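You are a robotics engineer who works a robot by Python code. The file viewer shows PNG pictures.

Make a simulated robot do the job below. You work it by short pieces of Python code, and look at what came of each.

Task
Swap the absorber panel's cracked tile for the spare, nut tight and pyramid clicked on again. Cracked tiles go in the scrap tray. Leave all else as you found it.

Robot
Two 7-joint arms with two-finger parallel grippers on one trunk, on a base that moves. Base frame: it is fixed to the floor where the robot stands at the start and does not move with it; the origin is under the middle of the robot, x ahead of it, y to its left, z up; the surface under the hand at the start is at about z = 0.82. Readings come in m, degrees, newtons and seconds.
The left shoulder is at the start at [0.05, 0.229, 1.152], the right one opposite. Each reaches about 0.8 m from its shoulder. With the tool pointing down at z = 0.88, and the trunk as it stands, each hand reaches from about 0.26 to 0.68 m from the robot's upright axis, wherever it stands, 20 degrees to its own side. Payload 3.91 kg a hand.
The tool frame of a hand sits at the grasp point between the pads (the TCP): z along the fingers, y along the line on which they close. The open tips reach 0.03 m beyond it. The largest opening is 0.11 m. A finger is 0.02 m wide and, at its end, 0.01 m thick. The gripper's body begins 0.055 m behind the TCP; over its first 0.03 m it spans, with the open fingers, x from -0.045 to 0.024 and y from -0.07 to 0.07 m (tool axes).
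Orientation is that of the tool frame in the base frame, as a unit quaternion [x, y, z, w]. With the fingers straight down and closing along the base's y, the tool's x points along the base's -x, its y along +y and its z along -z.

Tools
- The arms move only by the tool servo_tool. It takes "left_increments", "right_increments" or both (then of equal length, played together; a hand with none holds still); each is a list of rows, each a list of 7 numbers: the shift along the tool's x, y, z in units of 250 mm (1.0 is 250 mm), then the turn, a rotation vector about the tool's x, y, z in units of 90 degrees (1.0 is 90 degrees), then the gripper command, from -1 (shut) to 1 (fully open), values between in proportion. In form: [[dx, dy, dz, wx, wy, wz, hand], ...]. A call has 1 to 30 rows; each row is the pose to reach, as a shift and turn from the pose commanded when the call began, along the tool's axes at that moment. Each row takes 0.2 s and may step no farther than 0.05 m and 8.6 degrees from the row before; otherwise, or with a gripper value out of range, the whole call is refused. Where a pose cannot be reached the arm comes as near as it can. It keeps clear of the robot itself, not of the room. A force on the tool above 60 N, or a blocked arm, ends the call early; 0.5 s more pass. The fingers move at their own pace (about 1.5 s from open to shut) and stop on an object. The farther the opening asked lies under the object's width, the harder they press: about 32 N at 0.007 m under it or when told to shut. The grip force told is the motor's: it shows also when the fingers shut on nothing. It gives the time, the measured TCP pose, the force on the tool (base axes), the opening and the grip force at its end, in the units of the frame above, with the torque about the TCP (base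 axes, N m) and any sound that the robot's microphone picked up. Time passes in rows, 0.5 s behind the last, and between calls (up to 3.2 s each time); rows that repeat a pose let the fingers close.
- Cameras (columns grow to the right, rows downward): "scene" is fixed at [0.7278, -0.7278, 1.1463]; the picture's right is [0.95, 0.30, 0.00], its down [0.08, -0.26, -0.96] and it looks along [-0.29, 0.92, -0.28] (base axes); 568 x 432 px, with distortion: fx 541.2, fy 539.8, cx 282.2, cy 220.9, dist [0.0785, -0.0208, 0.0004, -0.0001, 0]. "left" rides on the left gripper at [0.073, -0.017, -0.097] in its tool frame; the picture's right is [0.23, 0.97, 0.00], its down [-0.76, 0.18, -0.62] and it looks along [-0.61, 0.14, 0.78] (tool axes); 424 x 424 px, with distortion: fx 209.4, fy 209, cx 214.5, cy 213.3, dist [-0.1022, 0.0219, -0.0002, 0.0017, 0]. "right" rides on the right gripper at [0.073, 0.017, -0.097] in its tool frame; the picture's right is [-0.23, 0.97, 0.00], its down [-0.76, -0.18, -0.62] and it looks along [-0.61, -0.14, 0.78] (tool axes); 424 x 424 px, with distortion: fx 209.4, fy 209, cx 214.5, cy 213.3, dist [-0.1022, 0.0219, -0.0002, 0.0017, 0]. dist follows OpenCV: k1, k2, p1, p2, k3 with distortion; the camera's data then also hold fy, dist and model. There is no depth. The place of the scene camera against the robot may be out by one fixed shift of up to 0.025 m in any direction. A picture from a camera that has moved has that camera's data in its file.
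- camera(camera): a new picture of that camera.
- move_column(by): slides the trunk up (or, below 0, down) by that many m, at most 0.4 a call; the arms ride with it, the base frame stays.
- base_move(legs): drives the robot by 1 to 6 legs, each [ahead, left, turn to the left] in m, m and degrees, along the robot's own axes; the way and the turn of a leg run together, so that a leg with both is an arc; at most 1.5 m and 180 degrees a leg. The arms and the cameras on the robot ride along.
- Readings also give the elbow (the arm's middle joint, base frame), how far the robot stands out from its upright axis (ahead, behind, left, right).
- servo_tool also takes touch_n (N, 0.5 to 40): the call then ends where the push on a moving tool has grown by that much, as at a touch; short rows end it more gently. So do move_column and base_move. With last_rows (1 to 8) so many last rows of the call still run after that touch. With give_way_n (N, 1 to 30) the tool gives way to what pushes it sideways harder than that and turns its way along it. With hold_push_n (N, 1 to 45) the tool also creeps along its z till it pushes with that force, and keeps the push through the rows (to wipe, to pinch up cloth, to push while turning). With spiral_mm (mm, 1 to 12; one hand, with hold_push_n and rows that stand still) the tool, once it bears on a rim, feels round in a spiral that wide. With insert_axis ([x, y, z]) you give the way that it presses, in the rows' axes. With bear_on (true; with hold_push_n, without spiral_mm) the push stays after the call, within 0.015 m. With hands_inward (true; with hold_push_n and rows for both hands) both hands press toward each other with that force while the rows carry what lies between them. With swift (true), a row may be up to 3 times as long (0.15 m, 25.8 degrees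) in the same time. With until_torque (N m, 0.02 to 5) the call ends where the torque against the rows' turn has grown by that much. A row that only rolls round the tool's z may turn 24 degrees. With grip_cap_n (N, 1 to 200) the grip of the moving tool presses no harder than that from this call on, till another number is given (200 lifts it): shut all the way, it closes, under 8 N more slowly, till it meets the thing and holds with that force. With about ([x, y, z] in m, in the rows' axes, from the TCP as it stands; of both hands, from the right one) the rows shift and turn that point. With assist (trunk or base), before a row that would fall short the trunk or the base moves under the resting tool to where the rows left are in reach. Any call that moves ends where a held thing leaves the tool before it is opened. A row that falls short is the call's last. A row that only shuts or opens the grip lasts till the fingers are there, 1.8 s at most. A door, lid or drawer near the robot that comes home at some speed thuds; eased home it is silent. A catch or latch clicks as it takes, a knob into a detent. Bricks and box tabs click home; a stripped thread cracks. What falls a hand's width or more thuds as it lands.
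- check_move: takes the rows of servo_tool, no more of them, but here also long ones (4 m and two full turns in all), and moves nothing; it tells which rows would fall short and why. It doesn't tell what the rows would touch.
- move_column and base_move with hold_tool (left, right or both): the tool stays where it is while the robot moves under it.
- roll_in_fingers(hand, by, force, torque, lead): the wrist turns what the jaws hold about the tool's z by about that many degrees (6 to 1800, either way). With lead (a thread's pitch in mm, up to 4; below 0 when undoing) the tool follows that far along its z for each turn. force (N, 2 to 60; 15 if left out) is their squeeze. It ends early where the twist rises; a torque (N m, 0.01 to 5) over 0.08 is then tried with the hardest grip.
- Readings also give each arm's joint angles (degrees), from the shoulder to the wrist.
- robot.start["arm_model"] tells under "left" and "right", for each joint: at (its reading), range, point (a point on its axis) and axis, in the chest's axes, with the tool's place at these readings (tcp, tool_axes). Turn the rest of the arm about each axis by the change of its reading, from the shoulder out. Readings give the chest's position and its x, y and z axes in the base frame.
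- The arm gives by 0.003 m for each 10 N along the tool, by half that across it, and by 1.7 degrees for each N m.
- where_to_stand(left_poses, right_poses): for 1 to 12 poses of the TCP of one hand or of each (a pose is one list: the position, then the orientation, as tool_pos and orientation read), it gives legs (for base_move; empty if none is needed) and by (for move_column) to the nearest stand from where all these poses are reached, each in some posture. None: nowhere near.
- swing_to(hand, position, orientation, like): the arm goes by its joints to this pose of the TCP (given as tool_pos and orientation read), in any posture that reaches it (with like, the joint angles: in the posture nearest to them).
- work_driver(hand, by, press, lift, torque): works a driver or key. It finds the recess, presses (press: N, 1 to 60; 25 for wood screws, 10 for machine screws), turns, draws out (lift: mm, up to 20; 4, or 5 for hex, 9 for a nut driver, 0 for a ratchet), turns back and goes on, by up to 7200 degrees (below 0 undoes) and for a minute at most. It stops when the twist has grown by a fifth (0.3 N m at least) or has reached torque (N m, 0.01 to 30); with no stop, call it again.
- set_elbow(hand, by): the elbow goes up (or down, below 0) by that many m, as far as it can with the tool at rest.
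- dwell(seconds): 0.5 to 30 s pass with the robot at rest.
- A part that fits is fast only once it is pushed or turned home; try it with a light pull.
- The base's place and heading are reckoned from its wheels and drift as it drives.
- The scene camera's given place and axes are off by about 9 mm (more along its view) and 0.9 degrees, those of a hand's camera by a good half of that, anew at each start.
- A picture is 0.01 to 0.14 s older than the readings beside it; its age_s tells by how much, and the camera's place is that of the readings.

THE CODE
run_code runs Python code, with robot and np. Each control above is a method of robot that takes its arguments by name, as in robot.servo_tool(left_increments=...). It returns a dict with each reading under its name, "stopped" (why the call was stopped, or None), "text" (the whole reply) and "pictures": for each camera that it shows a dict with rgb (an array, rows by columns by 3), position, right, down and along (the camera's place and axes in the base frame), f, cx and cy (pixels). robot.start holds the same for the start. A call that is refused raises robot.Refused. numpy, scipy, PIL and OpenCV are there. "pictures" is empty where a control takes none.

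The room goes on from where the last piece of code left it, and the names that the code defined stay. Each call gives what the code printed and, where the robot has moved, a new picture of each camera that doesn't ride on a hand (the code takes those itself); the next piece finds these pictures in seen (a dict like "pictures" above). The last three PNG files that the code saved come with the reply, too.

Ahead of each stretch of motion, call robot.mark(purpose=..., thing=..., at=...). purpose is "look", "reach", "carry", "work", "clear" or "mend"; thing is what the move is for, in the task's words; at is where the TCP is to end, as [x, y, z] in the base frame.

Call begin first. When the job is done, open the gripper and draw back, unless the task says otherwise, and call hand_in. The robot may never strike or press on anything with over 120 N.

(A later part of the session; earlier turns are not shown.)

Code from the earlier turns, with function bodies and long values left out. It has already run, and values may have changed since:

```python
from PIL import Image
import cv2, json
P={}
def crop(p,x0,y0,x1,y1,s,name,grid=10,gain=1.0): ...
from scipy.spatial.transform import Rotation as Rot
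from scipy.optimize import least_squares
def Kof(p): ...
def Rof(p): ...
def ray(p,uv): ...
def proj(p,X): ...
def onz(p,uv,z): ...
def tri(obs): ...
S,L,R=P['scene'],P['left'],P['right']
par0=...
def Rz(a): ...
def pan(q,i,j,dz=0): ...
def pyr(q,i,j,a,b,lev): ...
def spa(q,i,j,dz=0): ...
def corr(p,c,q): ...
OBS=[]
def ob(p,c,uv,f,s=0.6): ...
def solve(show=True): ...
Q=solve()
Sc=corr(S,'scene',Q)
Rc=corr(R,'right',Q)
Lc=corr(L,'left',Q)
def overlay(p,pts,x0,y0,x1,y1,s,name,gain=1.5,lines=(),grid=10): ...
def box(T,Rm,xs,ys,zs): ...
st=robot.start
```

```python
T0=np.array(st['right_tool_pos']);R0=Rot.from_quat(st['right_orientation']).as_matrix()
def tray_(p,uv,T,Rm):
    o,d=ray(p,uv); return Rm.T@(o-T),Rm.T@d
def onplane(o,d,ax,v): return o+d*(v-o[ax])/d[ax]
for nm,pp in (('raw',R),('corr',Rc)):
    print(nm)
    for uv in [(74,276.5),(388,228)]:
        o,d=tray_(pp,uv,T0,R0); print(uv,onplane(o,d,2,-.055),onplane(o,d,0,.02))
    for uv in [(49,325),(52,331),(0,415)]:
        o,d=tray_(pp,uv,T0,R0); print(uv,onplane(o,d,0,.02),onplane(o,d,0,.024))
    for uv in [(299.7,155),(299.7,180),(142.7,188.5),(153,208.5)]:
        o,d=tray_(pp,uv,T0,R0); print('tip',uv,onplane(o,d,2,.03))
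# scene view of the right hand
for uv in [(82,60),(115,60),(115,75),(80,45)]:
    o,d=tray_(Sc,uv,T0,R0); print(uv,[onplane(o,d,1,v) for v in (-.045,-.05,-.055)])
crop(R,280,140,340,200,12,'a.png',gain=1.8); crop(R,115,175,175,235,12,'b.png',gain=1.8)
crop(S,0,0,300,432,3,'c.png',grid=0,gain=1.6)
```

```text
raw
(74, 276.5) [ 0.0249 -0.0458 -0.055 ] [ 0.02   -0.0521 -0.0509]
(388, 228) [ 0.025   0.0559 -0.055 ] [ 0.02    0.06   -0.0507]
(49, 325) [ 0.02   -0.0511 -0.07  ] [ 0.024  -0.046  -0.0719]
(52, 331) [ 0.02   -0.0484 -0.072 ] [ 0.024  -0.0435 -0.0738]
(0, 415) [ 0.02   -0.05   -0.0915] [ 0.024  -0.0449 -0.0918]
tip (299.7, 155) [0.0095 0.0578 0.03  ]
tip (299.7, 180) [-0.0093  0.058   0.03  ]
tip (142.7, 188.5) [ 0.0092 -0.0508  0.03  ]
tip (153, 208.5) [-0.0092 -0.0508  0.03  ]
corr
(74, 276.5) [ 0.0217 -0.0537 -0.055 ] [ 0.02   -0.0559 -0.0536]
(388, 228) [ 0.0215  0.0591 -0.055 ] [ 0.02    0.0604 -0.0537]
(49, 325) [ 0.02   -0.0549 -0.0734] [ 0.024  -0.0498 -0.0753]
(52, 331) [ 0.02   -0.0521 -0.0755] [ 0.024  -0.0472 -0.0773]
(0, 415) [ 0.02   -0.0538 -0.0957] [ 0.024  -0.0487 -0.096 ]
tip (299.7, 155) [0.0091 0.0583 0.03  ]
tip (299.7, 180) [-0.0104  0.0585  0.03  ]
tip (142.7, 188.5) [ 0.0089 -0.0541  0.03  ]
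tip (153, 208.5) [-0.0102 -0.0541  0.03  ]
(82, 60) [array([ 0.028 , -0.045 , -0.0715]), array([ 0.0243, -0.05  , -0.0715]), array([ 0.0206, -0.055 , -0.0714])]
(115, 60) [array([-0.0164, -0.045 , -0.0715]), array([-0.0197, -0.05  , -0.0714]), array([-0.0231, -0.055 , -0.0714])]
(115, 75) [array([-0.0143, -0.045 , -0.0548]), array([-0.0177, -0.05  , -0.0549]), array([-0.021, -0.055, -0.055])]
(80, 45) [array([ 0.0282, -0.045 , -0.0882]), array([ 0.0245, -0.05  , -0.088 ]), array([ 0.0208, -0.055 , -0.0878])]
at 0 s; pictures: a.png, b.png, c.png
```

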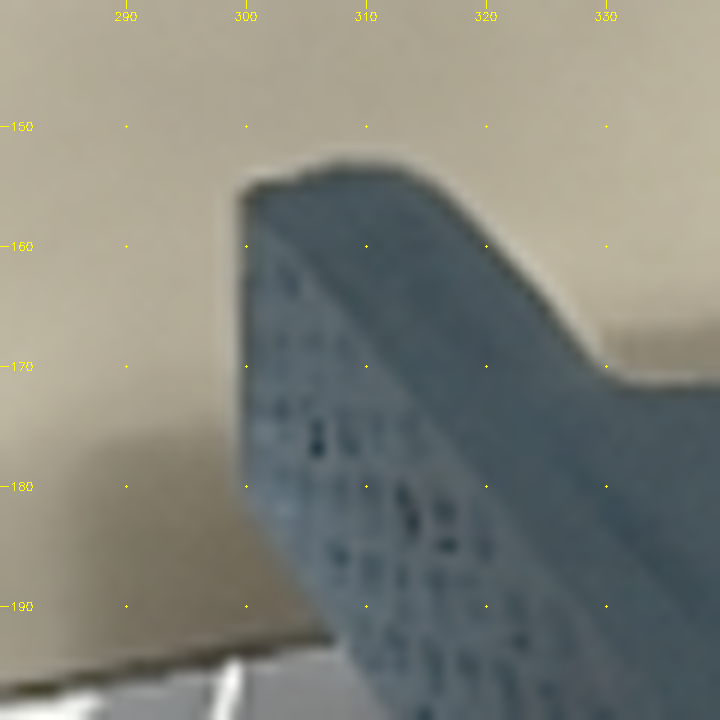

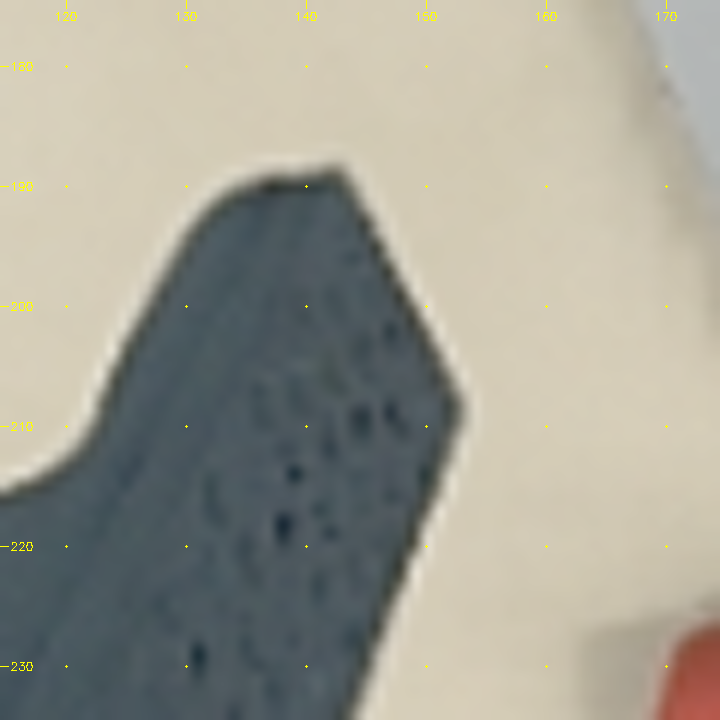

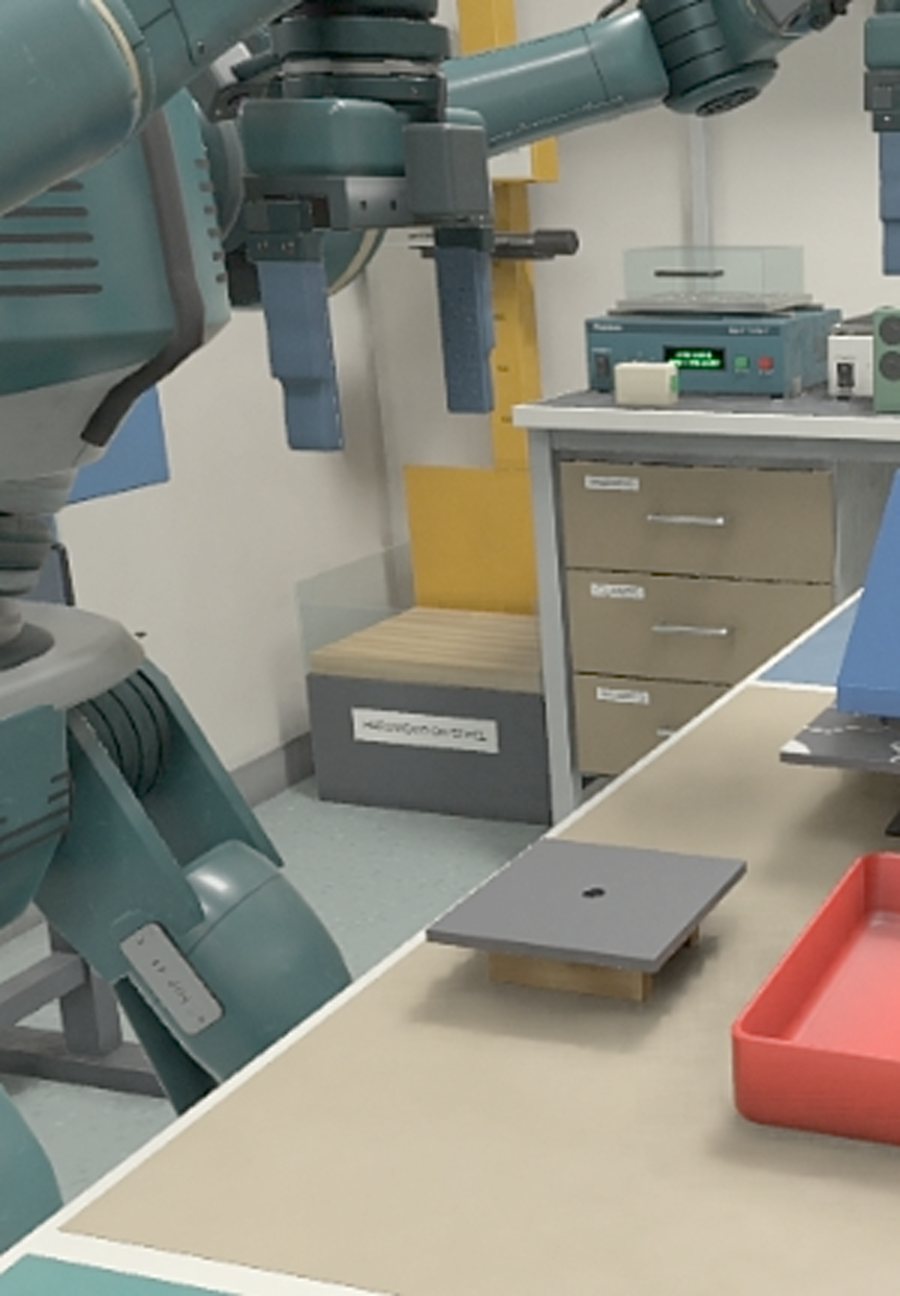

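```python
def shot(c,n=4):
    ps=[robot.camera(camera=c)['pictures'][c] for _ in range(n)]
    p=dict(ps[-1]); p['rgb']=np.clip(np.mean([x['rgb'].astype(float) for x in ps],0)+.5,0,255).astype(np.uint8); return p
S1=shot('scene',6)
crop(S1,275,228,400,260,10,'a.png',gain=1.8,grid=0)
crop(L,100,140,160,200,10,'b.png',gain=1.8); crop(L,265,175,325,235,10,'c.png',gain=1.8)
print([onz(Sc,uv,0.82) for uv in [(162.7,326),(213.5,333.3),(216.5,330),(232.3,313)]])
print(robot.camera(camera='left')['text'])
```

```text
[array([ 0.4101, -0.1769,  0.82  ]), array([ 0.4789, -0.1773,  0.82  ]), array([ 0.4789, -0.1685,  0.82  ]), array([ 0.4794, -0.1196,  0.82  ])]
taken
at 0 s; pictures: a.png, b.png, c.png
```

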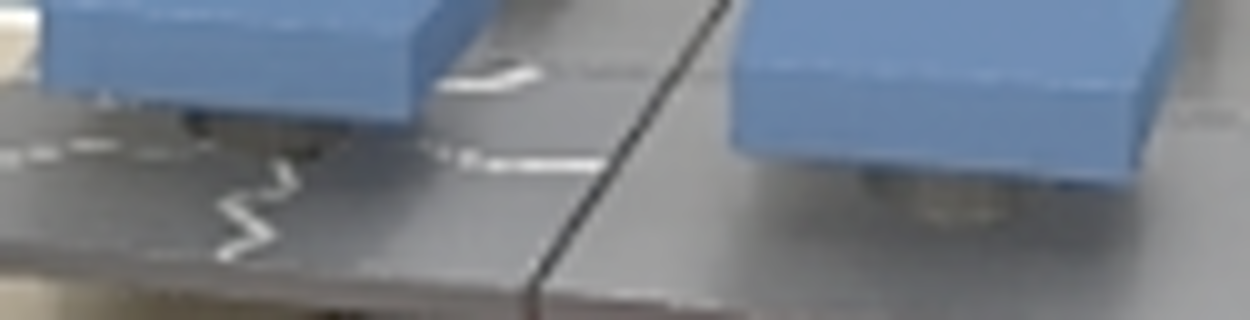

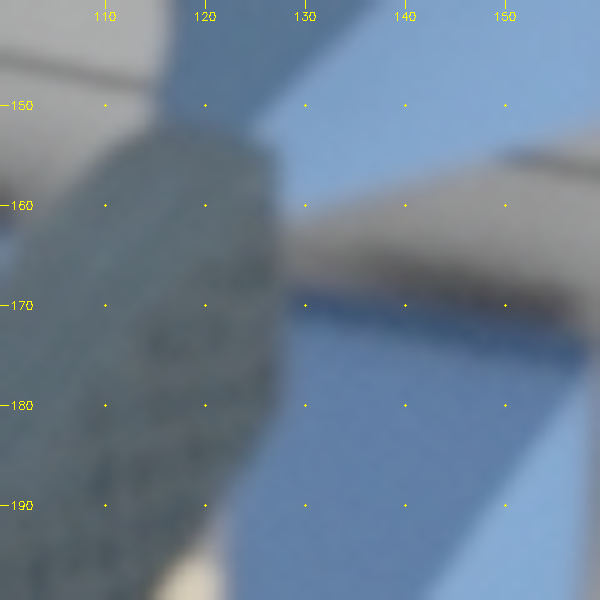

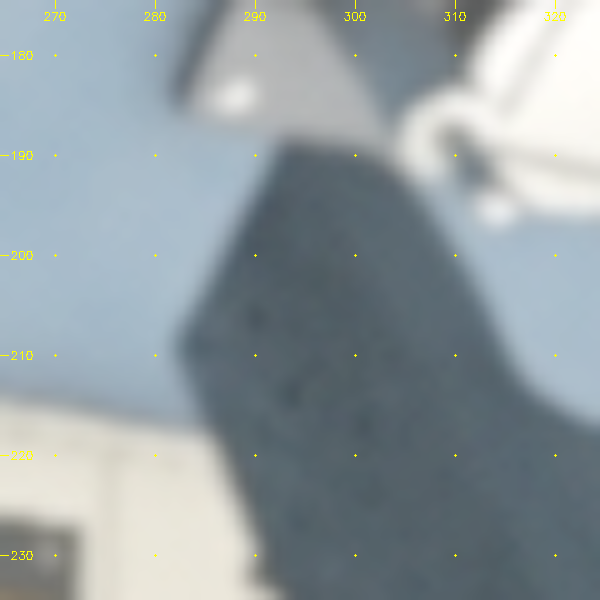

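```python
def poseof(r,h): return np.array(r[h+'_tool_pos'],float),Rot.from_quat(r[h+'_orientation']).as_matrix()
MOUNT={}
for h in ('left','right'):
    T,Rm=poseof(st,h); MOUNT[h]=(Rm.T@(P[h]['position']-T),Rof(P[h])@Rm); print(h,MOUNT[h])
par0['fw']=(0.0093,0.0007); par0['fz']=(0.03,0.0005); par0['fo']=(0.055,0.0003)
def tip(h,a,b):
    T,Rm=poseof(st,h); return lambda q:T+Rm@np.array([a*q['fw'],b*q['fo'],q['fz']])
def tpt(h,v):
    T,Rm=poseof(st,h); return lambda q:T+Rm@np.array(v)
for uv,a,b in [((299.2,155),1,1),((299.4,180.7),-1,1),((142.8,188.2),1,-1),((153.2,208.5),-1,-1)]: ob(R,'right',uv,tip('right',a,b),0.5)
for uv,a,b in [((127.3,154.2),1,-1),((127.6,180.3),-1,-1),((292.8,188.3),1,1),((281.8,209.3),-1,1)]: ob(L,'left',uv,tip('left',a,b),0.7)
ob(S,'scene',(155,137.1),tpt('right',(0,.055,.03)),1);ob(S,'scene',(105,149),tpt('right',(0,-.06,.03)),1)
ob(S,'scene',(317.8,87.5),tpt('left',(0,.06,.03)),.7);ob(S,'scene',(300.3,91.1),tpt('left',(0,-.06,.03)),.7)
Q=solve(); print('stud',pyr(Q,-1,-1,0,0,0))
Sc=corr(S,'scene',Q);Rc=corr(R,'right',Q);Lc=corr(L,'left',Q)
from scipy.spatial.transform import Slerp
CUR=dict(st); G={'left':1.0,'right':1.0}
def g_of(w): return float(np.clip(w/0.055-1,-1,1))
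def Rdown(yaw=0,pitch=0):
    # fingers down, then pitched so they point forward by pitch deg, then yawed
    return Rz(np.radians(yaw))@Rot.from_euler('y',-pitch,degrees=True).as_matrix()@np.diag([-1.,1,-1])
def Rpinch(yaw=0,tilt=0):
    M=np.array([[0,1,0],[0,0,1],[1,0,0.]]).T  # x=+Y, y=+Z, z=+X
    return Rz(np.radians(yaw))@Rot.from_euler('y',tilt,degrees=True).as_matrix()@M
def row(T0,R0,T,Rm,g): return [float(v) for v in np.r_[R0.T@(np.array(T)-T0)/0.25,Rot.from_matrix(R0.T@Rm).as_rotvec()/(np.pi/2),g]]
def chk(h,poses):
    T0,R0=poseof(CUR,h); r=robot.check_move(**{h+'_increments':[row(T0,R0,T,Rm,G[h]) for T,Rm in poses]}); print(r['text']); return r
chk('left',[((0.44,0.1,1.05),Rdown(0,25)),((0.45,0.028,0.97),Rdown(0,50)),((0.518,0.028,0.91),Rdown(0,50)),((0.518,0.028,0.97),Rdown(0,50)),((0.41,0.15,0.86),Rdown(0,50))])
chk('left',[((0.533,0.028,1.08),Rdown(0,0)),((0.533,0.028,0.906),Rdown(0,0)),((0.533,0.028,0.906),Rdown(-60,0))])
chk('left',[((0.533,0.028,1.08),Rdown(0,0)),((0.533,0.028,0.906),Rdown(0,0)),((0.533,0.028,0.906),Rdown(60,0))])
chk('right',[((0.533,0.028,1.08),Rdown(0,0)),((0.533,0.028,0.906),Rdown(0,0)),((0.533,0.028,0.906),Rdown(120,0))])
chk('right',[((0.40,-0.05,0.95),Rpinch(0,10)),((0.42,0.028,0.872),Rpinch(0,3)),((0.475,0.028,0.872),Rpinch(0,3)),((0.475,0.028,0.95),Rpinch(0,3)),((0.58,-0.165,0.88),Rpinch(0,30)),((0.35,-0.146,0.847),Rpinch(0,0)),((0.384,-0.146,0.847),Rpinch(0,0))])
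```

```text
left (array([ 0.0719, -0.017 , -0.0979]), array([[ 0.2264,  0.974 ,  0.0007],
       [-0.7614,  0.1774, -0.6235],
       [-0.6075,  0.1406,  0.7818]]))
right (array([ 0.0731,  0.017 , -0.0958]), array([[-0.2301,  0.9732,  0.0013],
       [-0.761 , -0.1791, -0.6236],
       [-0.6066, -0.1445,  0.7818]]))
px=0.5850±0.0009, py=0.0784±0.0008, pz=0.8731±0.0010, pyaw=0.0030±0.0034, T=0.0999±0.0004, gap=0.0023±0.0005, th=0.0051±0.0005, b=0.0281±0.0002, zb=0.0161±0.0005, zs=0.0290±0.0005, zt=0.1315±0.0006, sx=0.4451±0.0009, sy=-0.1474±0.0009, sz=0.8480±0.0011, syaw=0.0046±0.0048, tz=0.8189±0.0012, bp=0.0601±0.0005, scenet0=0.0162±0.0032, scener0=0.0030±0.0026, scenet1=0.0116±0.0023, scener1=0.0009±0.0035, scenet2=0.0060±0.0027, scener2=-0.0119±0.0018, leftt0=0.0029±0.0007, leftr0=0.0019±0.0034, leftt1=-0.0021±0.0006, leftr1=0.0024±0.0043, leftt2=0.0054±0.0009, leftr2=-0.0015±0.0027, rightt0=-0.0047±0.0006, rightr0=0.0002±0.0034, rightt1=0.0014±0.0007, rightr1=-0.0076±0.0033, rightt2=-0.0034±0.0009, rightr2=-0.0004±0.0023, fw=0.0096±0.0002, fz=0.0296±0.0005, fo=0.0554±0.0003
res [0.4 0.4 0.8 0.9 0.2 0.4 0.1 0.4 0.5 0.9 1.2 1.1 0.3 0.4 0.6 0.1 1.1 0.7 0.2 0.8 0.5 0.4 0.7 0.8 0.5 1.1 0.4 0.5 1.1 0.4 0.5 0.2 1.  0.6 0.2 1.5 0.8
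 1.9 0.6 0.2 0.5 0.5 0.2 0.7 0.6 0.3 1.6 1.6 0.8 1.1 0.2 0.2 0.4 0.7 0.4 0.7 1.  0.8 0.2 0.3]
stud [0.5341 0.0272 0.8731]
left hand would fall short: row 5 (row 5: joint 3, 5 at its end (1 is at the shoulder); short by 0.006 m and 0.0 degrees; another posture of the arm reaches the last pose; with assist the robot looks for a place from which the rows are in reach)
left hand would fall short: row 3 (row 3: joint 7 at its end (1 is at the shoulder); short by 0.001 m and 10.0 degrees; another posture of the arm reaches the last pose; with assist the robot looks for a place from which the rows are in reach)
every row is in reach
right hand would fall short: row 3 (row 3: joint 7 at its end (1 is at the shoulder); short by 0.0 m and 69.0 degrees; another posture of the arm reaches the last pose; with assist the robot looks for a place from which the rows are in reach)
right hand would fall short: row 1, 5, 6, 7 (row 1: joint 4 at its end (1 is at the shoulder); short by 0.069 m and 57.0 degrees; another posture of the arm reaches the last pose; with assist the robot looks for a place from which the rows are in reach)
at 0 s; pictures: scene
```

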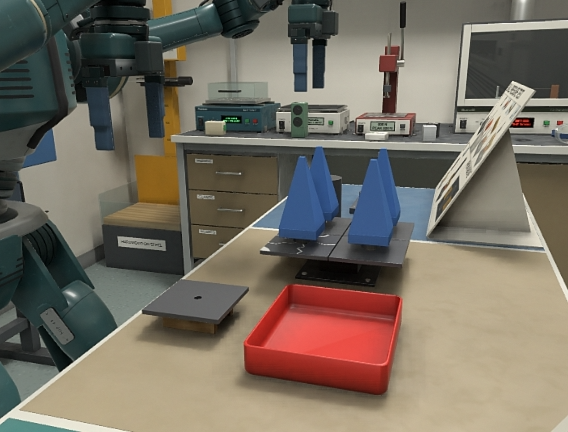

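```python
AM=robot.start['arm_model']
def rod(a,t):
    K=np.array([[0,-a[2],a[1]],[a[2],0,-a[0]],[-a[1],a[0],0]]); return np.eye(3)+np.sin(t)*K+(1-np.cos(t))*K@K
def fk(h,q,chest=(0,0,1.152),full=False):
    m=AM[h]; Rm=np.eye(3); t=np.zeros(3); pts=[];axs=[]
    for i in range(7):
        a=np.array(m['axis'][i]);a=a/np.linalg.norm(a);p=np.array(m['point'][i])
        pts.append(Rm@p+t+chest);axs.append(Rm@a)
        Ri=rod(a,np.radians(q[i]-m['at'][i])); t=t+Rm@(p-Ri@p); Rm=Rm@Ri
    T=Rm@np.array(m['tcp'])+t+chest; Rt=Rm@np.array(m['tool_axes']).T
    return (T,Rt,np.array(pts),np.array(axs)) if full else (T,Rt)
def ik(h,T,Rm,q0,chest=(0,0,1.152),w=0.002):
    rg=np.array(AM[h]['range']); mid=rg.mean(1); half=(rg[:,1]-rg[:,0])/2
    def f(q):
        t,r=fk(h,q,chest); return np.r_[(t-T)*10,Rot.from_matrix(r@Rm.T).as_rotvec()*2,w*10*((q-mid)/half)**3]
    r=least_squares(f,np.clip(q0,rg[:,0]+.1,rg[:,1]-.1),bounds=(rg[:,0],rg[:,1]),x_scale=50,max_nfev=80)
    return r.x,np.linalg.norm(r.fun[:6])
def iks(h,T,Rm,chest=(0,0,1.152),n=10):
    rg=np.array(AM[h]['range']); rs=np.random.RandomState(0); out=[]
    for k in range(n):
        q0=np.array(CUR[h+'_joint angles']) if k==0 else rg[:,0]+rs.rand(7)*(rg[:,1]-rg[:,0])
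        q,e=ik(h,np.array(T),Rm,q0,chest)
        if e<0.01 and not any(np.abs(q-o).max()<15 for o in out): out.append(q)
    for q in out: print('   ',np.round(q),'elbow',np.round(fk(h,q,chest,True)[2][3],2))
    return out
Flip=np.diag([-1.,-1,1])
for nm,T,Rm in [('tile',(0.475,0.028,0.872),Rpinch(0,3)),('tray',(0.58,-0.165,0.88),Rpinch(0,30)),('prespare',(0.35,-0.146,0.847),Rpinch(0,0))]:
    for fl in (0,1):
        print('right',nm,fl); iks('right',T,Rm@Flip if fl else Rm,n=6)
for nm,T,Rm in [('pyr',(0.518,0.028,0.91),Rdown(0,50)),('pyrset',(0.41,0.15,0.86),Rdown(0,50)),('nut',(0.533,0.028,0.906),Rdown(0,0))]:
    for h in ('left','right'):
        print(h,nm); iks(h,T,Rm,n=6)
```

```text
right tile 0
    [  89.  -17. -147.   95. -164.  102.   60.] elbow [ 0.34 -0.13  1.13]
    [  7.  -2. -51.  95. -74. -53. 164.] elbow [ 0.1  -0.2   0.85]
    [  58.    8. -109.   95.  -31.  -97. -162.] elbow [ 0.31 -0.25  0.98]
right tile 1
    [  89.  -17. -147.   95. -164.  102. -120.] elbow [ 0.34 -0.13  1.13]
    [ 19.   6. -65.  95. -64. -67. -10.] elbow [ 0.16 -0.24  0.86]
    [  5.  -3. -49.  95. 105.  51. 163.] elbow [ 0.09 -0.2   0.85]
right tray 0
    [ 21.  18. -29. 103.  -6. -61. 126.] elbow [ 0.17 -0.32  0.88]
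    [  91.   35. -125.  103.    9.  -59. -156.] elbow [ 0.31 -0.39  1.14]
right tray 1
    [ 28.  27. -41. 103.  -3. -62. -41.] elbow [ 0.2  -0.36  0.91]
right prespare 0
    [ -39.   -2.  -16.  121. -127.  -14. -153.] elbow [-0.13 -0.21  0.9 ]
    [   9.   44.  -78.  121.  -75.  -78. -170.] elbow [ 0.09 -0.43  0.92]
right prespare 1
    [-26.  25. -36. 121. -92. -43.   6.] elbow [-0.06 -0.35  0.89]
    [ -4.  40. -63. 121. -80. -67.   8.] elbow [ 0.04 -0.42  0.9 ]
    [   4.   43.  -72.  121.  104.   74. -171.] elbow [ 0.07 -0.43  0.91]
left pyr
    [  93.   17. -115.  106. -147.   75.  -71.] elbow [0.35 0.3  1.16]
    [ 66.  22. -86. 106.  17. -86.  85.] elbow [0.32 0.32 1.03]
right pyr
    [  93.    6. -115.   98. -143.   75.  -69.] elbow [ 0.36 -0.24  1.16]
    [ 67.  11. -88.  98.  18. -88.  87.] elbow [ 0.33 -0.27  1.03]
left pyrset
    [ 22.  42. -58. 132.  -5. -83.  67.] elbow [0.15 0.42 0.93]
    [-16. -20.  -9. 132. 163.  66. 172.] elbow [-0.01  0.12  0.87]
right pyrset
    [  80.  -17. -114.   88. -146.   90.  -62.] elbow [ 0.34 -0.12  1.1 ]
    [ 37. -13. -77.  88. -16. -97.  75.] elbow [ 0.23 -0.14  0.92]
left nut
    [  89.   11. -100.   69.  -87.   81. -122.] elbow [0.36 0.27 1.14]
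right nut
    [  88.    1.  -99.   59.  -87.   82. -122.] elbow [ 0.36 -0.21  1.14]
at 0 s; pictures: none, as the robot has not moved
```

```python
def Rp(yaw=0,tilt=0): return Rpinch(yaw,tilt)@Flip
Tsb=np.array([0.40,-0.13,0.96]);Rsb=Rp(25,15)
qa=np.array(CUR['right_joint angles'])
for q0 in ([10,30,-60,120,-60,-60,0],):
    qb,e=ik('right',Tsb,Rsb,np.array(q0,float)); print(np.round(qb),e)
for qq in (qb,ik('right',Tsb,Rsb,np.array([5,30,-55,130,-60,-45,0.]),w=0.0001)[0]):
  print(np.round(qq))
  for s in np.linspace(0,1,9):
    T,Rm,pts,_=fk('right',qa+s*(qq-qa),full=True); print(round(s,2),'tip',np.round(T+.03*Rm[:,2],3),'wrist',np.round(pts[5],3),'elbow',np.round(pts[3],3))
for yaw,pos in ((-30,(0.41,0.18,0.837)),(-45,(0.41,0.19,0.837))):
    chk('left',[((0.47,0.06,0.98),Rdown(0,45)),((0.5225,0.0272,0.906),Rdown(0,50)),((0.5225,0.0272,0.96),Rdown(0,50)),((0.44,0.07,0.96),Rdown(-15,50)),(pos,Rdown(yaw,50))])
    iks('left',pos,Rdown(yaw,50),n=1)
```

```text
[ 11.  55. -46. 143. -13. -48. -30.] 0.00034385506260834104
[ 11.  55. -46. 143. -13. -48. -30.]
0.0 tip [ 0.339 -0.096  1.036] wrist [ 0.339 -0.097  1.256] elbow [ 0.326 -0.37   1.131]
0.12 tip [ 0.287 -0.035  1.02 ] wrist [ 0.344 -0.114  1.217] elbow [ 0.312 -0.385  1.091]
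0.25 tip [0.247 0.014 1.043] wrist [ 0.343 -0.13   1.179] elbow [ 0.291 -0.399  1.054]
0.38 tip [0.239 0.044 1.088] wrist [ 0.336 -0.146  1.142] elbow [ 0.265 -0.413  1.024]
0.5 tip [0.268 0.052 1.128] wrist [ 0.323 -0.16   1.107] elbow [ 0.234 -0.427  0.999]
0.62 tip [0.324 0.035 1.141] wrist [ 0.306 -0.174  1.076] elbow [ 0.201 -0.439  0.981]
0.75 tip [ 0.385 -0.001  1.113] wrist [ 0.285 -0.186  1.049] elbow [ 0.167 -0.452  0.97 ]
0.88 tip [ 0.426 -0.054  1.044] wrist [ 0.26  -0.198  1.027] elbow [ 0.133 -0.463  0.966]
1.0 tip [ 0.426 -0.118  0.952] wrist [ 0.234 -0.208  1.009] elbow [ 0.101 -0.474  0.968]
[  5.  51. -39. 143. -10. -47. -37.]
0.0 tip [ 0.339 -0.096  1.036] wrist [ 0.339 -0.097  1.256] elbow [ 0.326 -0.37   1.131]
0.12 tip [ 0.283 -0.033  1.022] wrist [ 0.344 -0.113  1.217] elbow [ 0.312 -0.382  1.087]
0.25 tip [0.242 0.017 1.05 ] wrist [ 0.343 -0.129  1.179] elbow [ 0.291 -0.395  1.047]
0.38 tip [0.235 0.046 1.099] wrist [ 0.336 -0.145  1.142] elbow [ 0.263 -0.407  1.013]
0.5 tip [0.266 0.05  1.143] wrist [ 0.323 -0.16   1.107] elbow [ 0.231 -0.418  0.985]
0.62 tip [0.326 0.031 1.156] wrist [ 0.306 -0.173  1.076] elbow [ 0.195 -0.43   0.965]
0.75 tip [ 0.389 -0.008  1.125] wrist [ 0.285 -0.186  1.049] elbow [ 0.158 -0.441  0.952]
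0.88 tip [ 0.43  -0.059  1.051] wrist [ 0.26  -0.197  1.027] elbow [ 0.12  -0.451  0.946]
1.0 tip [ 0.426 -0.118  0.952] wrist [ 0.234 -0.208  1.009] elbow [ 0.084 -0.461  0.948]
every row is in reach
    [  13.   60.  -47.  128. -161.   43. -141.] elbow [0.1  0.49 0.99]
every row is in reach
    [  48.   71.  -84.  123. -145.   22. -150.] elbow [0.14 0.52 1.07]
at 0 s; pictures: scene
```

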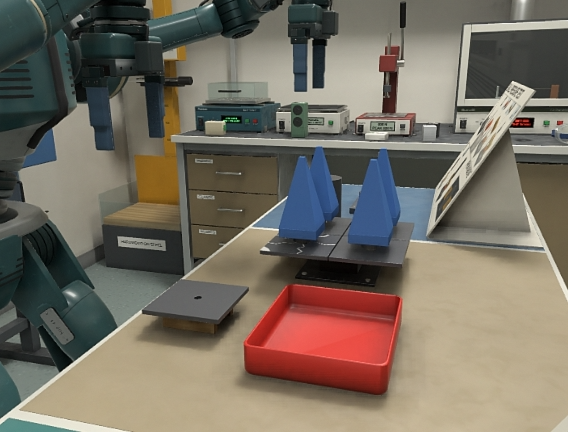

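```python
Tsb=np.array([0.425,-0.12,0.945]);Rsb=Rp(20,5)
qb,e=ik('right',Tsb,Rsb,np.array([10,30,-60,120,-60,-60,0.])); print(np.round(qb),e)
for s in np.linspace(0.6,1,5):
    T,Rm,pts,_=fk('right',qa+s*(qb-qa),full=True); print(round(s,2),'tip',np.round(T+.03*Rm[:,2],3))
def upd(r,show=True):
    CUR.update(r)
    if show: print(r['text'])
    return r
robot.mark(purpose='reach',thing='cracked tile',at=[float(v) for v in Tsb])
r=upd(robot.swing_to(hand='right',position=Tsb.tolist(),orientation=Rot.from_matrix(Rsb).as_quat().tolist(),like=qb.tolist()))
R1=shot('right'); crop(R1,0,0,424,330,3,'a.png',grid=20,gain=1.3)
```

```text
[  7.  46. -47. 134. -37. -43. -19.] 0.00018779205432600595
0.6 tip [0.332 0.062 1.107]
0.7 tip [0.378 0.037 1.097]
0.8 tip [ 0.421 -0.002  1.065]
0.9 tip [ 0.449 -0.052  1.01 ]
1.0 tip [ 0.453 -0.11   0.942]
clock: 4.1
left_tool_pos: [0.4931, 0.2252, 1.1191]
left_orientation: [-0.001, 1.0, 0.0, 0.0]
left_force: [0.0, -0.2, -0.7]
left_torque: [0.0, -0.01, -0.03]
left_opening: 0.1102
left_finger_force: 0.0
left_joint angles: [109.8, 42.2, -90.3, 87.0, -75.7, 103.6, -133.4]
left_elbow: [0.2763, 0.4231, 1.2314]
right_tool_pos: [0.4252, -0.1197, 0.9443]
right_orientation: [0.604, -0.423, 0.388, -0.552]
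right_force: [-0.3, 0.7, 0.0]
right_torque: [0.0, 0.0, 0.03]
right_opening: 0.1098
right_finger_force: 0.1
right_joint angles: [6.5, 45.0, -46.1, 133.6, -36.0, -43.2, -20.7]
right_elbow: [0.0907, -0.4358, 0.9284]
trunk travel left (down, up): [-0.372, 0.131]
robot x, y, heading: [-0.0033, 0.0023, 0.0]
stands out: [0.541, 0.295, 0.485, 0.509]
chest position: [0.0002, 0.0004, 1.1519]
chest axes: [[1.0, 0.0, 0.0], [0.0, 1.0, 0.0], [0.0, 0.0, 1.0]]
at 4 s; pictures: scene, a.png
```

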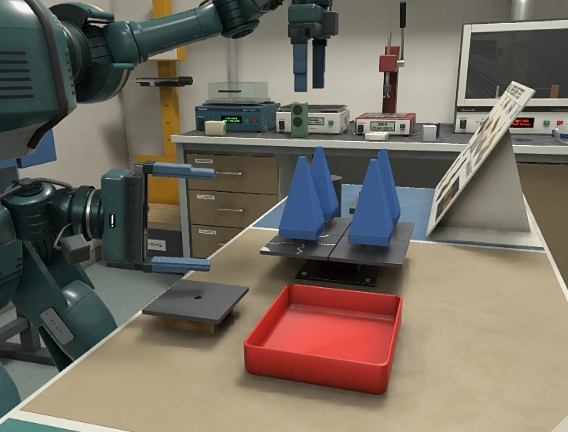

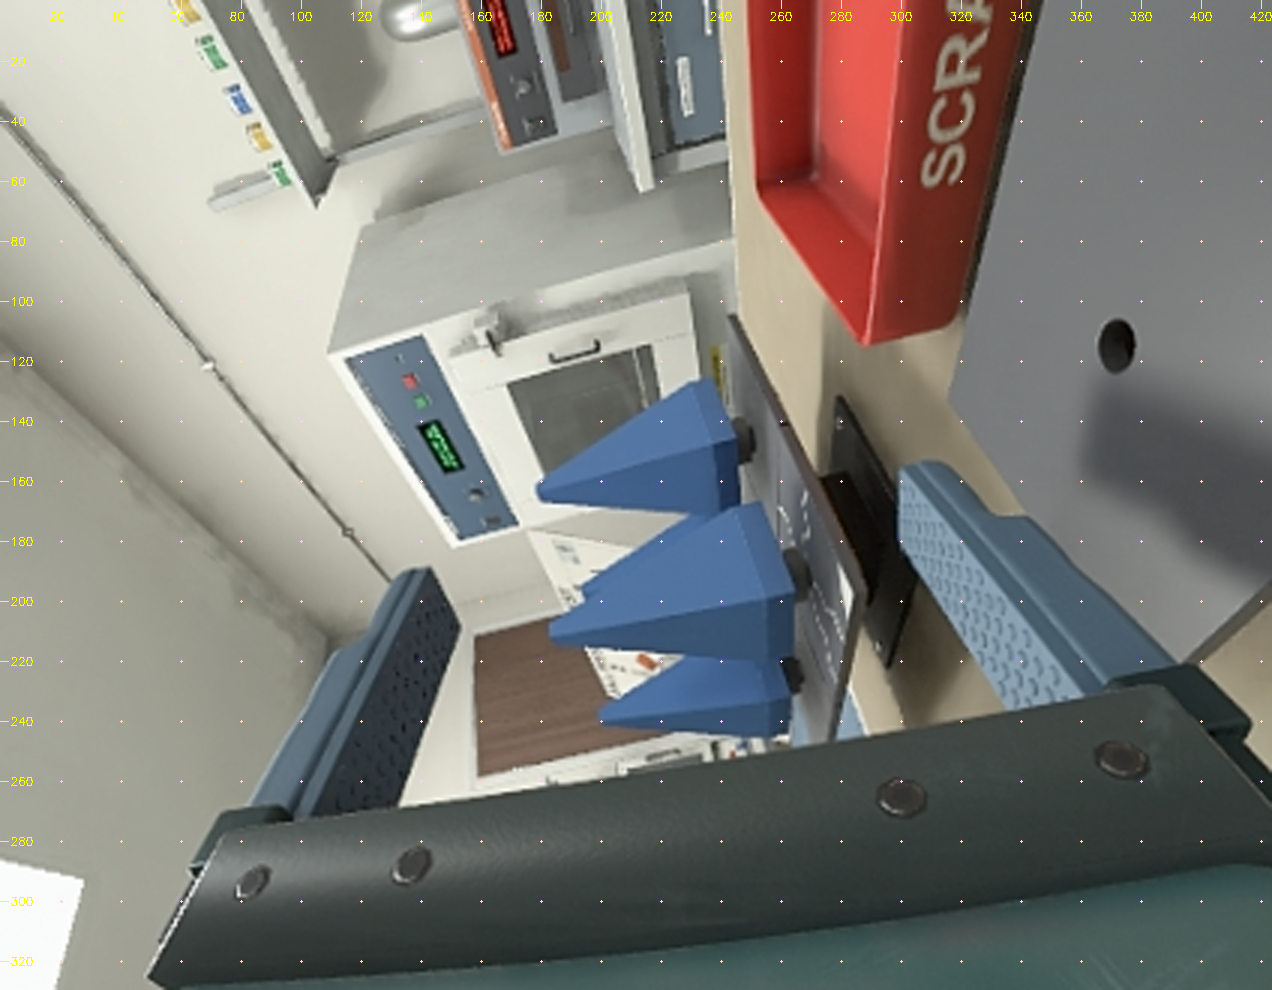

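```python
def virt(p,target,width,size=(1000,800),up=(0,0,1),gain=1.4):
    # upright pinhole view from the same place, 'width' m across at the target
    o=np.array(p['position'],float); a=np.array(target,float)-o; D=np.linalg.norm(a); a/=D
    rt=np.cross(a,up); rt/=np.linalg.norm(rt); dn=np.cross(a,rt); f=size[0]*D/width
    v=dict(position=o,right=rt,down=dn,along=a,f=f,fy=f,cx=size[0]/2,cy=size[1]/2,dist=np.zeros(5))
    Rr=Rof(v)@Rof(p).T
    m1,m2=cv2.initUndistortRectifyMap(Kof(p),np.array(p['dist'],float),Rr,Kof(v),size,cv2.CV_32FC1)
    im=cv2.remap(p['rgb'],m1,m2,cv2.INTER_CUBIC)
    v['rgb']=np.clip(255*(im/255.)**(1/gain),0,255).astype(np.uint8); v['src']=p; return v
def back(v,uv):
    o,d=ray(v,uv); return proj(v['src'],o+d)[0]
def draw(v,name,lines=(),pts=(),grid=100):
    im=v['rgb'].copy()
    for l in lines:
        u=proj(v,l)
        for a,b in zip(u[:-1],u[1:]): cv2.line(im,tuple(int(x*16) for x in a),tuple(int(x*16) for x in b),(255,60,0),1,cv2.LINE_AA,4)
    if len(pts):
        for a in proj(v,pts): cv2.circle(im,tuple(int(round(x)) for x in a),3,(255,0,0),1)
    if grid:
        for x in range(grid,im.shape[1],grid): cv2.putText(im,str(x),(x-12,20),0,0.38,(255,255,0),1); cv2.line(im,(x,0),(x,8),(255,255,0),1)
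        for y in range(grid,im.shape[0],grid): cv2.putText(im,str(y),(10,y+4),0,0.38,(255,255,0),1); cv2.line(im,(0,y),(8,y),(255,255,0),1)
    Image.fromarray(im).save(name)
SQ=[(-1,-1),(1,-1),(1,1),(-1,1),(-1,-1)]
def modelpts(q): return [pan(q,i,j) for i in(-1,0,1) for j in(-1,0,1)]+[pyr(q,i,j,a,b,l) for i,j in SQ[:4] for a,b in SQ[:4] for l in('zb','zs')]+[pyr(q,i,j,0,0,'zt') for i,j in SQ[:4]]+[spa(q,i,j) for i,j in SQ[:4]+[(0,0)]]
V1=virt(corr(R1,'right',Q),(0.55,0.01,0.925),0.28,(1100,950)); draw(V1,'a.png',pts=modelpts(Q))
S2=shot('scene'); T,Rm=poseof(CUR,'right')
V2=virt(corr(S2,'scene',Q),T-0.07*Rm[:,2],0.28,(1100,800),gain=1.8); draw(V2,'b.png',lines=box(T,Rm,(-.021,.021),(-.052,.052),(-.055,-.1)),pts=[T+Rm@np.array([x,y,.03]) for x in(-.0096,.0096) for y in(-.055,.055)]+[R1['position']])
V3=virt(corr(R1,'right',Q),spa(Q,0,0.4),0.14,(900,700)); draw(V3,'c.png',pts=modelpts(Q)[-5:])
```

```text
at 4 s; pictures: a.png, b.png, c.png
```

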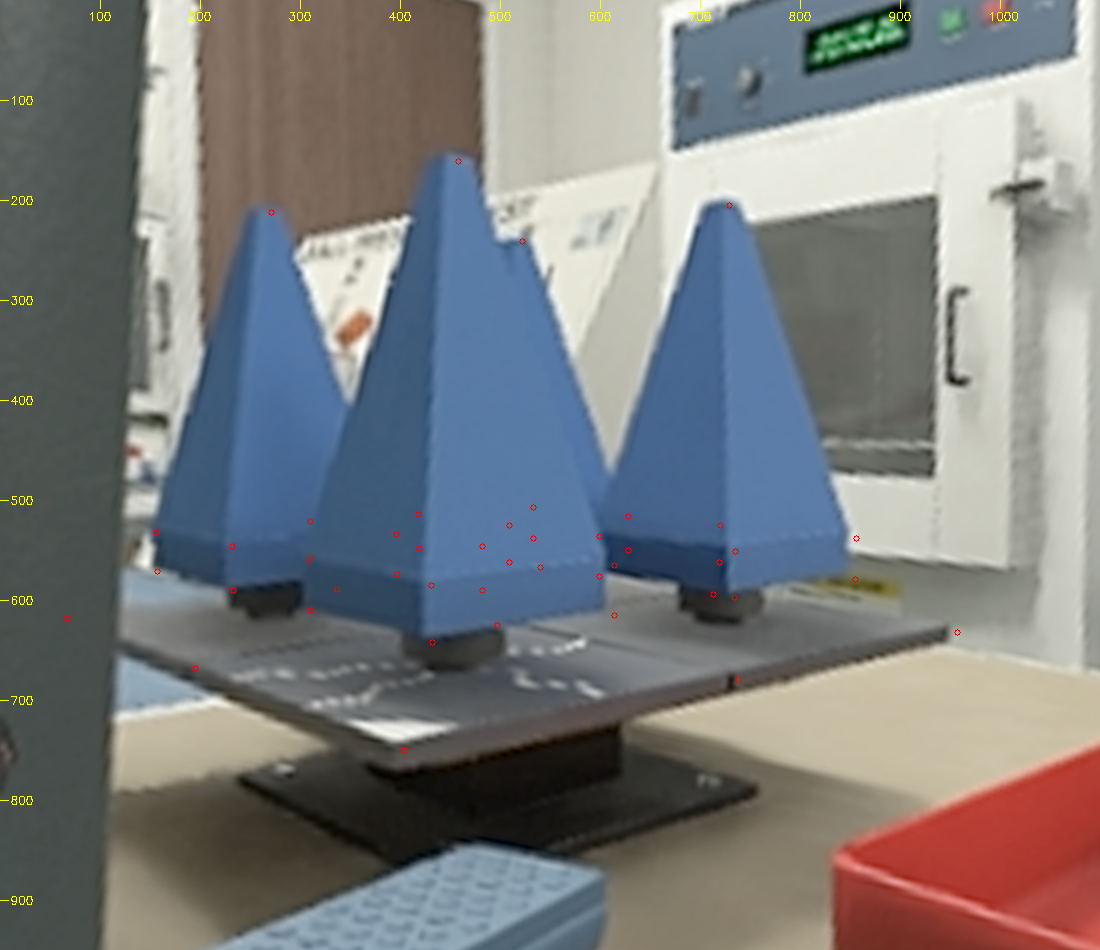

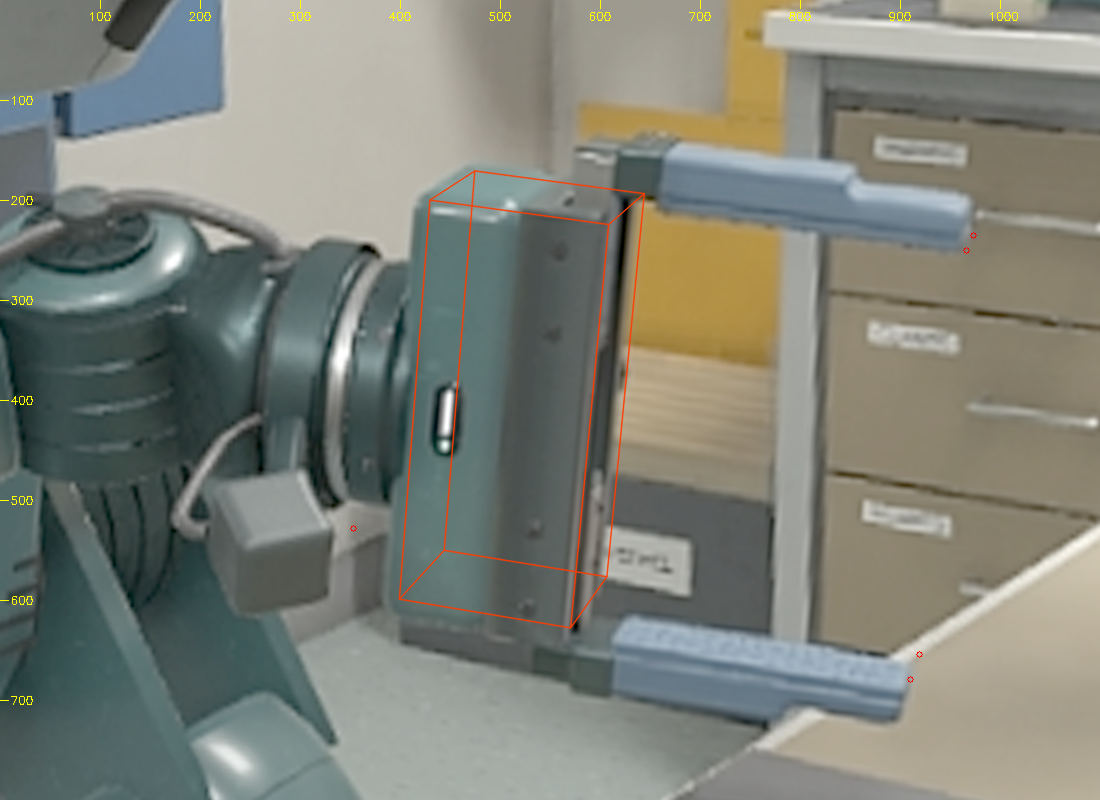

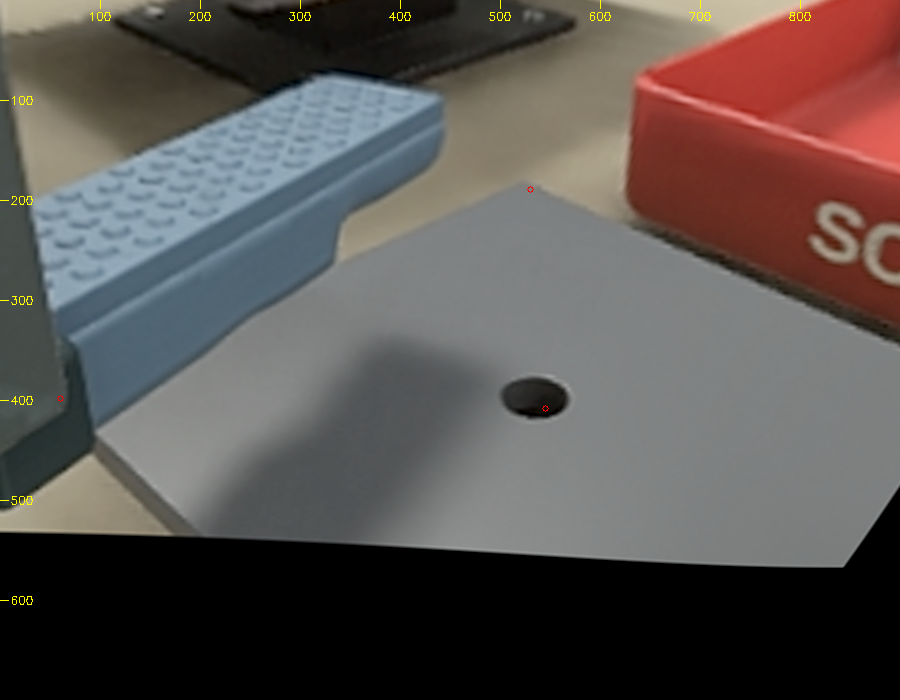

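```python
T,Rm=poseof(CUR,'right'); print(Rm.T@(R1['position']-T),Rof(R1)@Rm)
print('fk',fk('right',CUR['right_joint angles'],CUR['chest position'])[0],T, np.degrees(Rot.from_matrix(Rm@Rsb.T).as_rotvec()))
def corr(p,c,q):
    R0=Rof(p); p2=dict(p); pos=np.array(p['position'],float)
    if 'id' in p and p['id']+'n0' in q:
        n=[q[p['id']+f'n{i}'] for i in range(6)]; pos=pos+n[:3]; R0=R0@Rot.from_rotvec(n[3:]).as_matrix().T
    p2['position']=pos+R0.T@np.array([q[f'{c}t{i}'] for i in range(3)])
    R1_=Rot.from_rotvec([q[f'{c}r{i}'] for i in range(3)]).as_matrix()@R0
    p2['right'],p2['down'],p2['along']=R1_; return p2
def reg(p,name):
    p['id']='_'+name
    for i in range(6): par0[f'_{name}n{i}']=(0,0.0006 if i<3 else 0.002)
reg(L,'L');reg(R,'R');reg(R1,'R1')
for uv,f in [((395,741),lambda q:pan(q,-1,-1)),((948,626),lambda q:pan(q,1,-1)),((732,673),lambda q:pan(q,0,-1)),((424,634),lambda q:pyr(q,-1,-1,-1,-1,'zb')),((424,578),lambda q:pyr(q,-1,-1,-1,-1,'zs')),
  ((605,608),lambda q:pyr(q,-1,-1,1,-1,'zb')),((302,605),lambda q:pyr(q,-1,-1,-1,1,'zb')),((450,156),lambda q:pyr(q,-1,-1,0,0,'zt')),((264,207),lambda q:pyr(q,-1,1,0,0,'zt')),((721,201),lambda q:pyr(q,1,-1,0,0,'zt')),
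  ((727,591),lambda q:pyr(q,1,-1,-1,-1,'zb')),((848,573),lambda q:pyr(q,1,-1,1,-1,'zb')),
  ((757,796),lambda q:np.array([q['px'],q['py'],q['tz']])+Rz(q['pyaw'])@np.array([q['bp'],-q['bp'],0])),((240,786),lambda q:np.array([q['px'],q['py'],q['tz']])+Rz(q['pyaw'])@np.array([-q['bp'],q['bp'],0]))]: ob(R1,'right',back(V1,uv),f,0.45)
for uv,f in [((524,178),lambda q:spa(q,1,1)),((535,397),lambda q:spa(q,0,0))]: ob(R1,'right',back(V3,uv),f,0.45)
def solve(show=True):
    ks=list(par0); m=np.array([par0[k][0] for k in ks],float); s=np.array([par0[k][1] for k in ks],float)
    grp={}
    for i,o in enumerate(OBS): grp.setdefault(id(o[0]),[]).append(i)
    def res(u):
        q=dict(zip(ks,m+u*s)); out=np.zeros((len(OBS),2))
        for ii in grp.values():
            p,c=OBS[ii[0]][:2]
            out[ii]=(proj(corr(p,c,q),[OBS[i][3](q) for i in ii])-[OBS[i][2] for i in ii])/np.array([[OBS[i][4]] for i in ii])
        return np.r_[u,out.ravel()]
    u0=np.array([(Q.get(k,mm)-mm)/ss for k,mm,ss in zip(ks,m,s)])
    r=least_squares(res,u0,loss='soft_l1',f_scale=2.5,max_nfev=15)
    sd=np.sqrt(np.diag(np.linalg.inv(r.jac.T@r.jac)))*s
    q=dict(zip(ks,m+r.x*s))
    if show:
        print(', '.join(f'{k}={q[k]:.4f}±{d:.4f}' for k,d in zip(ks,sd) if k[0]!='_'))
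        e=r.fun[len(ks):].reshape(-1,2); print('res',np.round(np.linalg.norm(e,axis=1),1))
    return q
Q=solve(); print('stud',pyr(Q,-1,-1,0,0,0))
Sc=corr(S,'scene',Q)
print('hole dia',np.linalg.norm(onz(V3,(501,397),.849)-onz(V3,(569,397),.849)))
```

```text
[ 0.073   0.0168 -0.0984] [[-0.2259  0.9742 -0.0002]
 [-0.7613 -0.1767 -0.6239]
 [-0.6078 -0.1407  0.7815]]
fk [ 0.4251 -0.1195  0.9451] [ 0.4252 -0.1197  0.9443] [-0.1204  0.0438 -0.0994]
px=0.5842±0.0007, py=0.0785±0.0007, pz=0.8740±0.0007, pyaw=0.0019±0.0028, T=0.0997±0.0004, gap=0.0022±0.0004, th=0.0051±0.0005, b=0.0280±0.0002, zb=0.0161±0.0003, zs=0.0289±0.0004, zt=0.1311±0.0005, sx=0.4443±0.0007, sy=-0.1469±0.0006, sz=0.8492±0.0008, syaw=0.0023±0.0040, tz=0.8191±0.0009, bp=0.0595±0.0004, scenet0=0.0137±0.0028, scener0=0.0038±0.0025, scenet1=0.0102±0.0020, scener1=-0.0015±0.0032, scenet2=0.0083±0.0022, scener2=-0.0123±0.0016, leftt0=0.0029±0.0009, leftr0=0.0009±0.0035, leftt1=-0.0019±0.0008, leftr1=0.0028±0.0041, leftt2=0.0050±0.0010, leftr2=-0.0021±0.0030, rightt0=-0.0045±0.0007, rightr0=-0.0014±0.0026, rightt1=0.0012±0.0008, rightr1=-0.0075±0.0025, rightt2=-0.0038±0.0008, rightr2=-0.0017±0.0021, fw=0.0097±0.0002, fz=0.0296±0.0005, fo=0.0555±0.0003
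res [0.5 0.4 0.9 1.  0.3 0.4 0.  0.5 0.4 0.8 1.2 1.2 0.3 0.3 0.6 0.1 1.1 0.6 0.4 0.9 0.3 0.4 0.9 0.8 0.4 1.  1.3 0.4 1.1 0.4 0.5 0.2 1.  0.5 0.3 1.5 0.8
 1.9 0.6 0.2 0.4 0.6 0.1 0.8 0.5 0.3 1.5 1.9 0.7 1.3 0.1 0.4 0.4 0.7 0.5 0.6 0.8 0.4 0.3 0.5 0.6 0.6 0.7 0.3 0.3 0.6 0.5 0.1 0.5 0.3 0.1 0.1 0.2 1.7
 1.2 0.5]
stud [0.5334 0.0274 0.874 ]
hole dia 0.009832173541407677
at 4 s; pictures: none, as the robot has not moved
```

```python
from scipy.interpolate import PchipInterpolator
CMD={'left':poseof(CUR,'left'),'right':(Tsb.copy(),Rsb.copy())}
def plan(h,wps,g=None,v=0.04,w=7.0,n=None,start=None,gspan=(0,1)):
    T0,R0=start if start is not None else CMD[h]
    Ts=[T0]+[np.array(t,float) for t,_ in wps]; Rs=[R0]+[r for _,r in wps]
    cost=[max(np.linalg.norm(b-a)/v,np.degrees(Rot.from_matrix(ra.T@rb).magnitude())/w,1e-3) for a,b,ra,rb in zip(Ts,Ts[1:],Rs,Rs[1:])]
    s=np.r_[0,np.cumsum(cost)]; fP=PchipInterpolator(s,np.array(Ts)); fR=Slerp(s,Rot.from_matrix(Rs))
    if n is None: n=int(np.ceil(s[-1]))+(1 if s[-1]>2 else 0)
    wt=np.ones(n)
    if n>2: wt[0]=wt[-1]=0.5
    u=np.cumsum(wt)/wt.sum(); g1=G[h] if g is None else g
    rows=[row(T0,R0,fP(min(x,1)*s[-1]),fR(min(x,1)*s[-1]).as_matrix(),G[h]+(g1-G[h])*np.clip((x-gspan[0])/max(gspan[1]-gspan[0],1e-6),0,1)) for x in u]
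    return rows,(Ts[-1],Rs[-1]),g1
def brief(r,hs=('left','right')):
    known=('clock','left_','right_','trunk','robot x','stands','chest')
    print('t',r['clock'],'stopped:',r['stopped'],'chest',r['chest position'],'|',' | '.join(l for l in r['text'].split('\n') if not l.startswith(known)))
    for h in hs: print(' ',h,r[h+'_tool_pos'],'cmd',np.round(CMD[h][0],4),'F',r[h+'_force'],'M',r[h+'_torque'],'open',r[h+'_opening'],r[h+'_finger_force'],'q',r[h+'_joint angles'],{k:v for k,v in r.items() if k.startswith(h) and k not in st})
def go(h,wps,g=None,v=0.04,w=7.0,n=None,hold=0,gspan=(0,1),check=False,**kw):
    rows,end,g1=plan(h,wps,g,v,w,n,gspan=gspan); rows=rows+[rows[-1]]*hold
    if check:
        t=robot.check_move(**{h+'_increments':rows})['text']
        if 'every row is in reach' not in t: print(t); raise RuntimeError('reach')
    r=robot.servo_tool(**{h+'_increments':rows},**kw); CUR.update(r); G[h]=g1
    CMD[h]=end if r['stopped'] is None and not any(k in kw for k in('hold_push_n','give_way_n')) else poseof(r,h)
    brief(r,(h,)); return r
def grip(h,g,n=1,**kw):
    r=robot.servo_tool(**{h+'_increments':[[0,0,0,0,0,0,g]]*n},**kw); CUR.update(r); G[h]=g; brief(r,(h,)); return r
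def mark(p,t,at): robot.mark(purpose=p,thing=t,at=[float(x) for x in at])
STUD=pyr(Q,-1,-1,0,0,0); Rpy=Rdown(0,50)
Tpy=STUD+[0,0,0.0235]-0.015*Rpy[:,2]
pre=Tpy-0.06*Rpy[:,2]
mark('reach','pyramid',Tpy)
r=go('left',[((0.465,0.07,1.0),Rdown(0,38)),(pre,Rpy)],g=g_of(0.085),check=True)
L1=shot('left'); R2=shot('right')
crop(L1,0,0,424,300,3,'a.png',grid=20,gain=1.2)
V1=virt(corr(L1,'left',Q),STUD+[0,0.01,0.01],0.2,(1100,800)); draw(V1,'b.png',pts=modelpts(Q)[:-5])
```

```text
t 6.5 stopped: None chest [0.0004, -0.0001, 1.1529] | left joints allow a turn about the tool's z of: [140.0, -270.0]
  left [0.4759, 0.027, 0.9477] cmd [0.4759 0.0274 0.9457] F [0.2, 0.8, -0.4] M [-0.03, 0.02, 0.0] open 0.0839 0.1 q [93.0, 19.1, -109.4, 116.4, -145.7, 84.3, -71.4] {"left joints allow a turn about the tool's z of": [140.0, -270.0]}
at 7 s; pictures: scene, a.png, b.png
```

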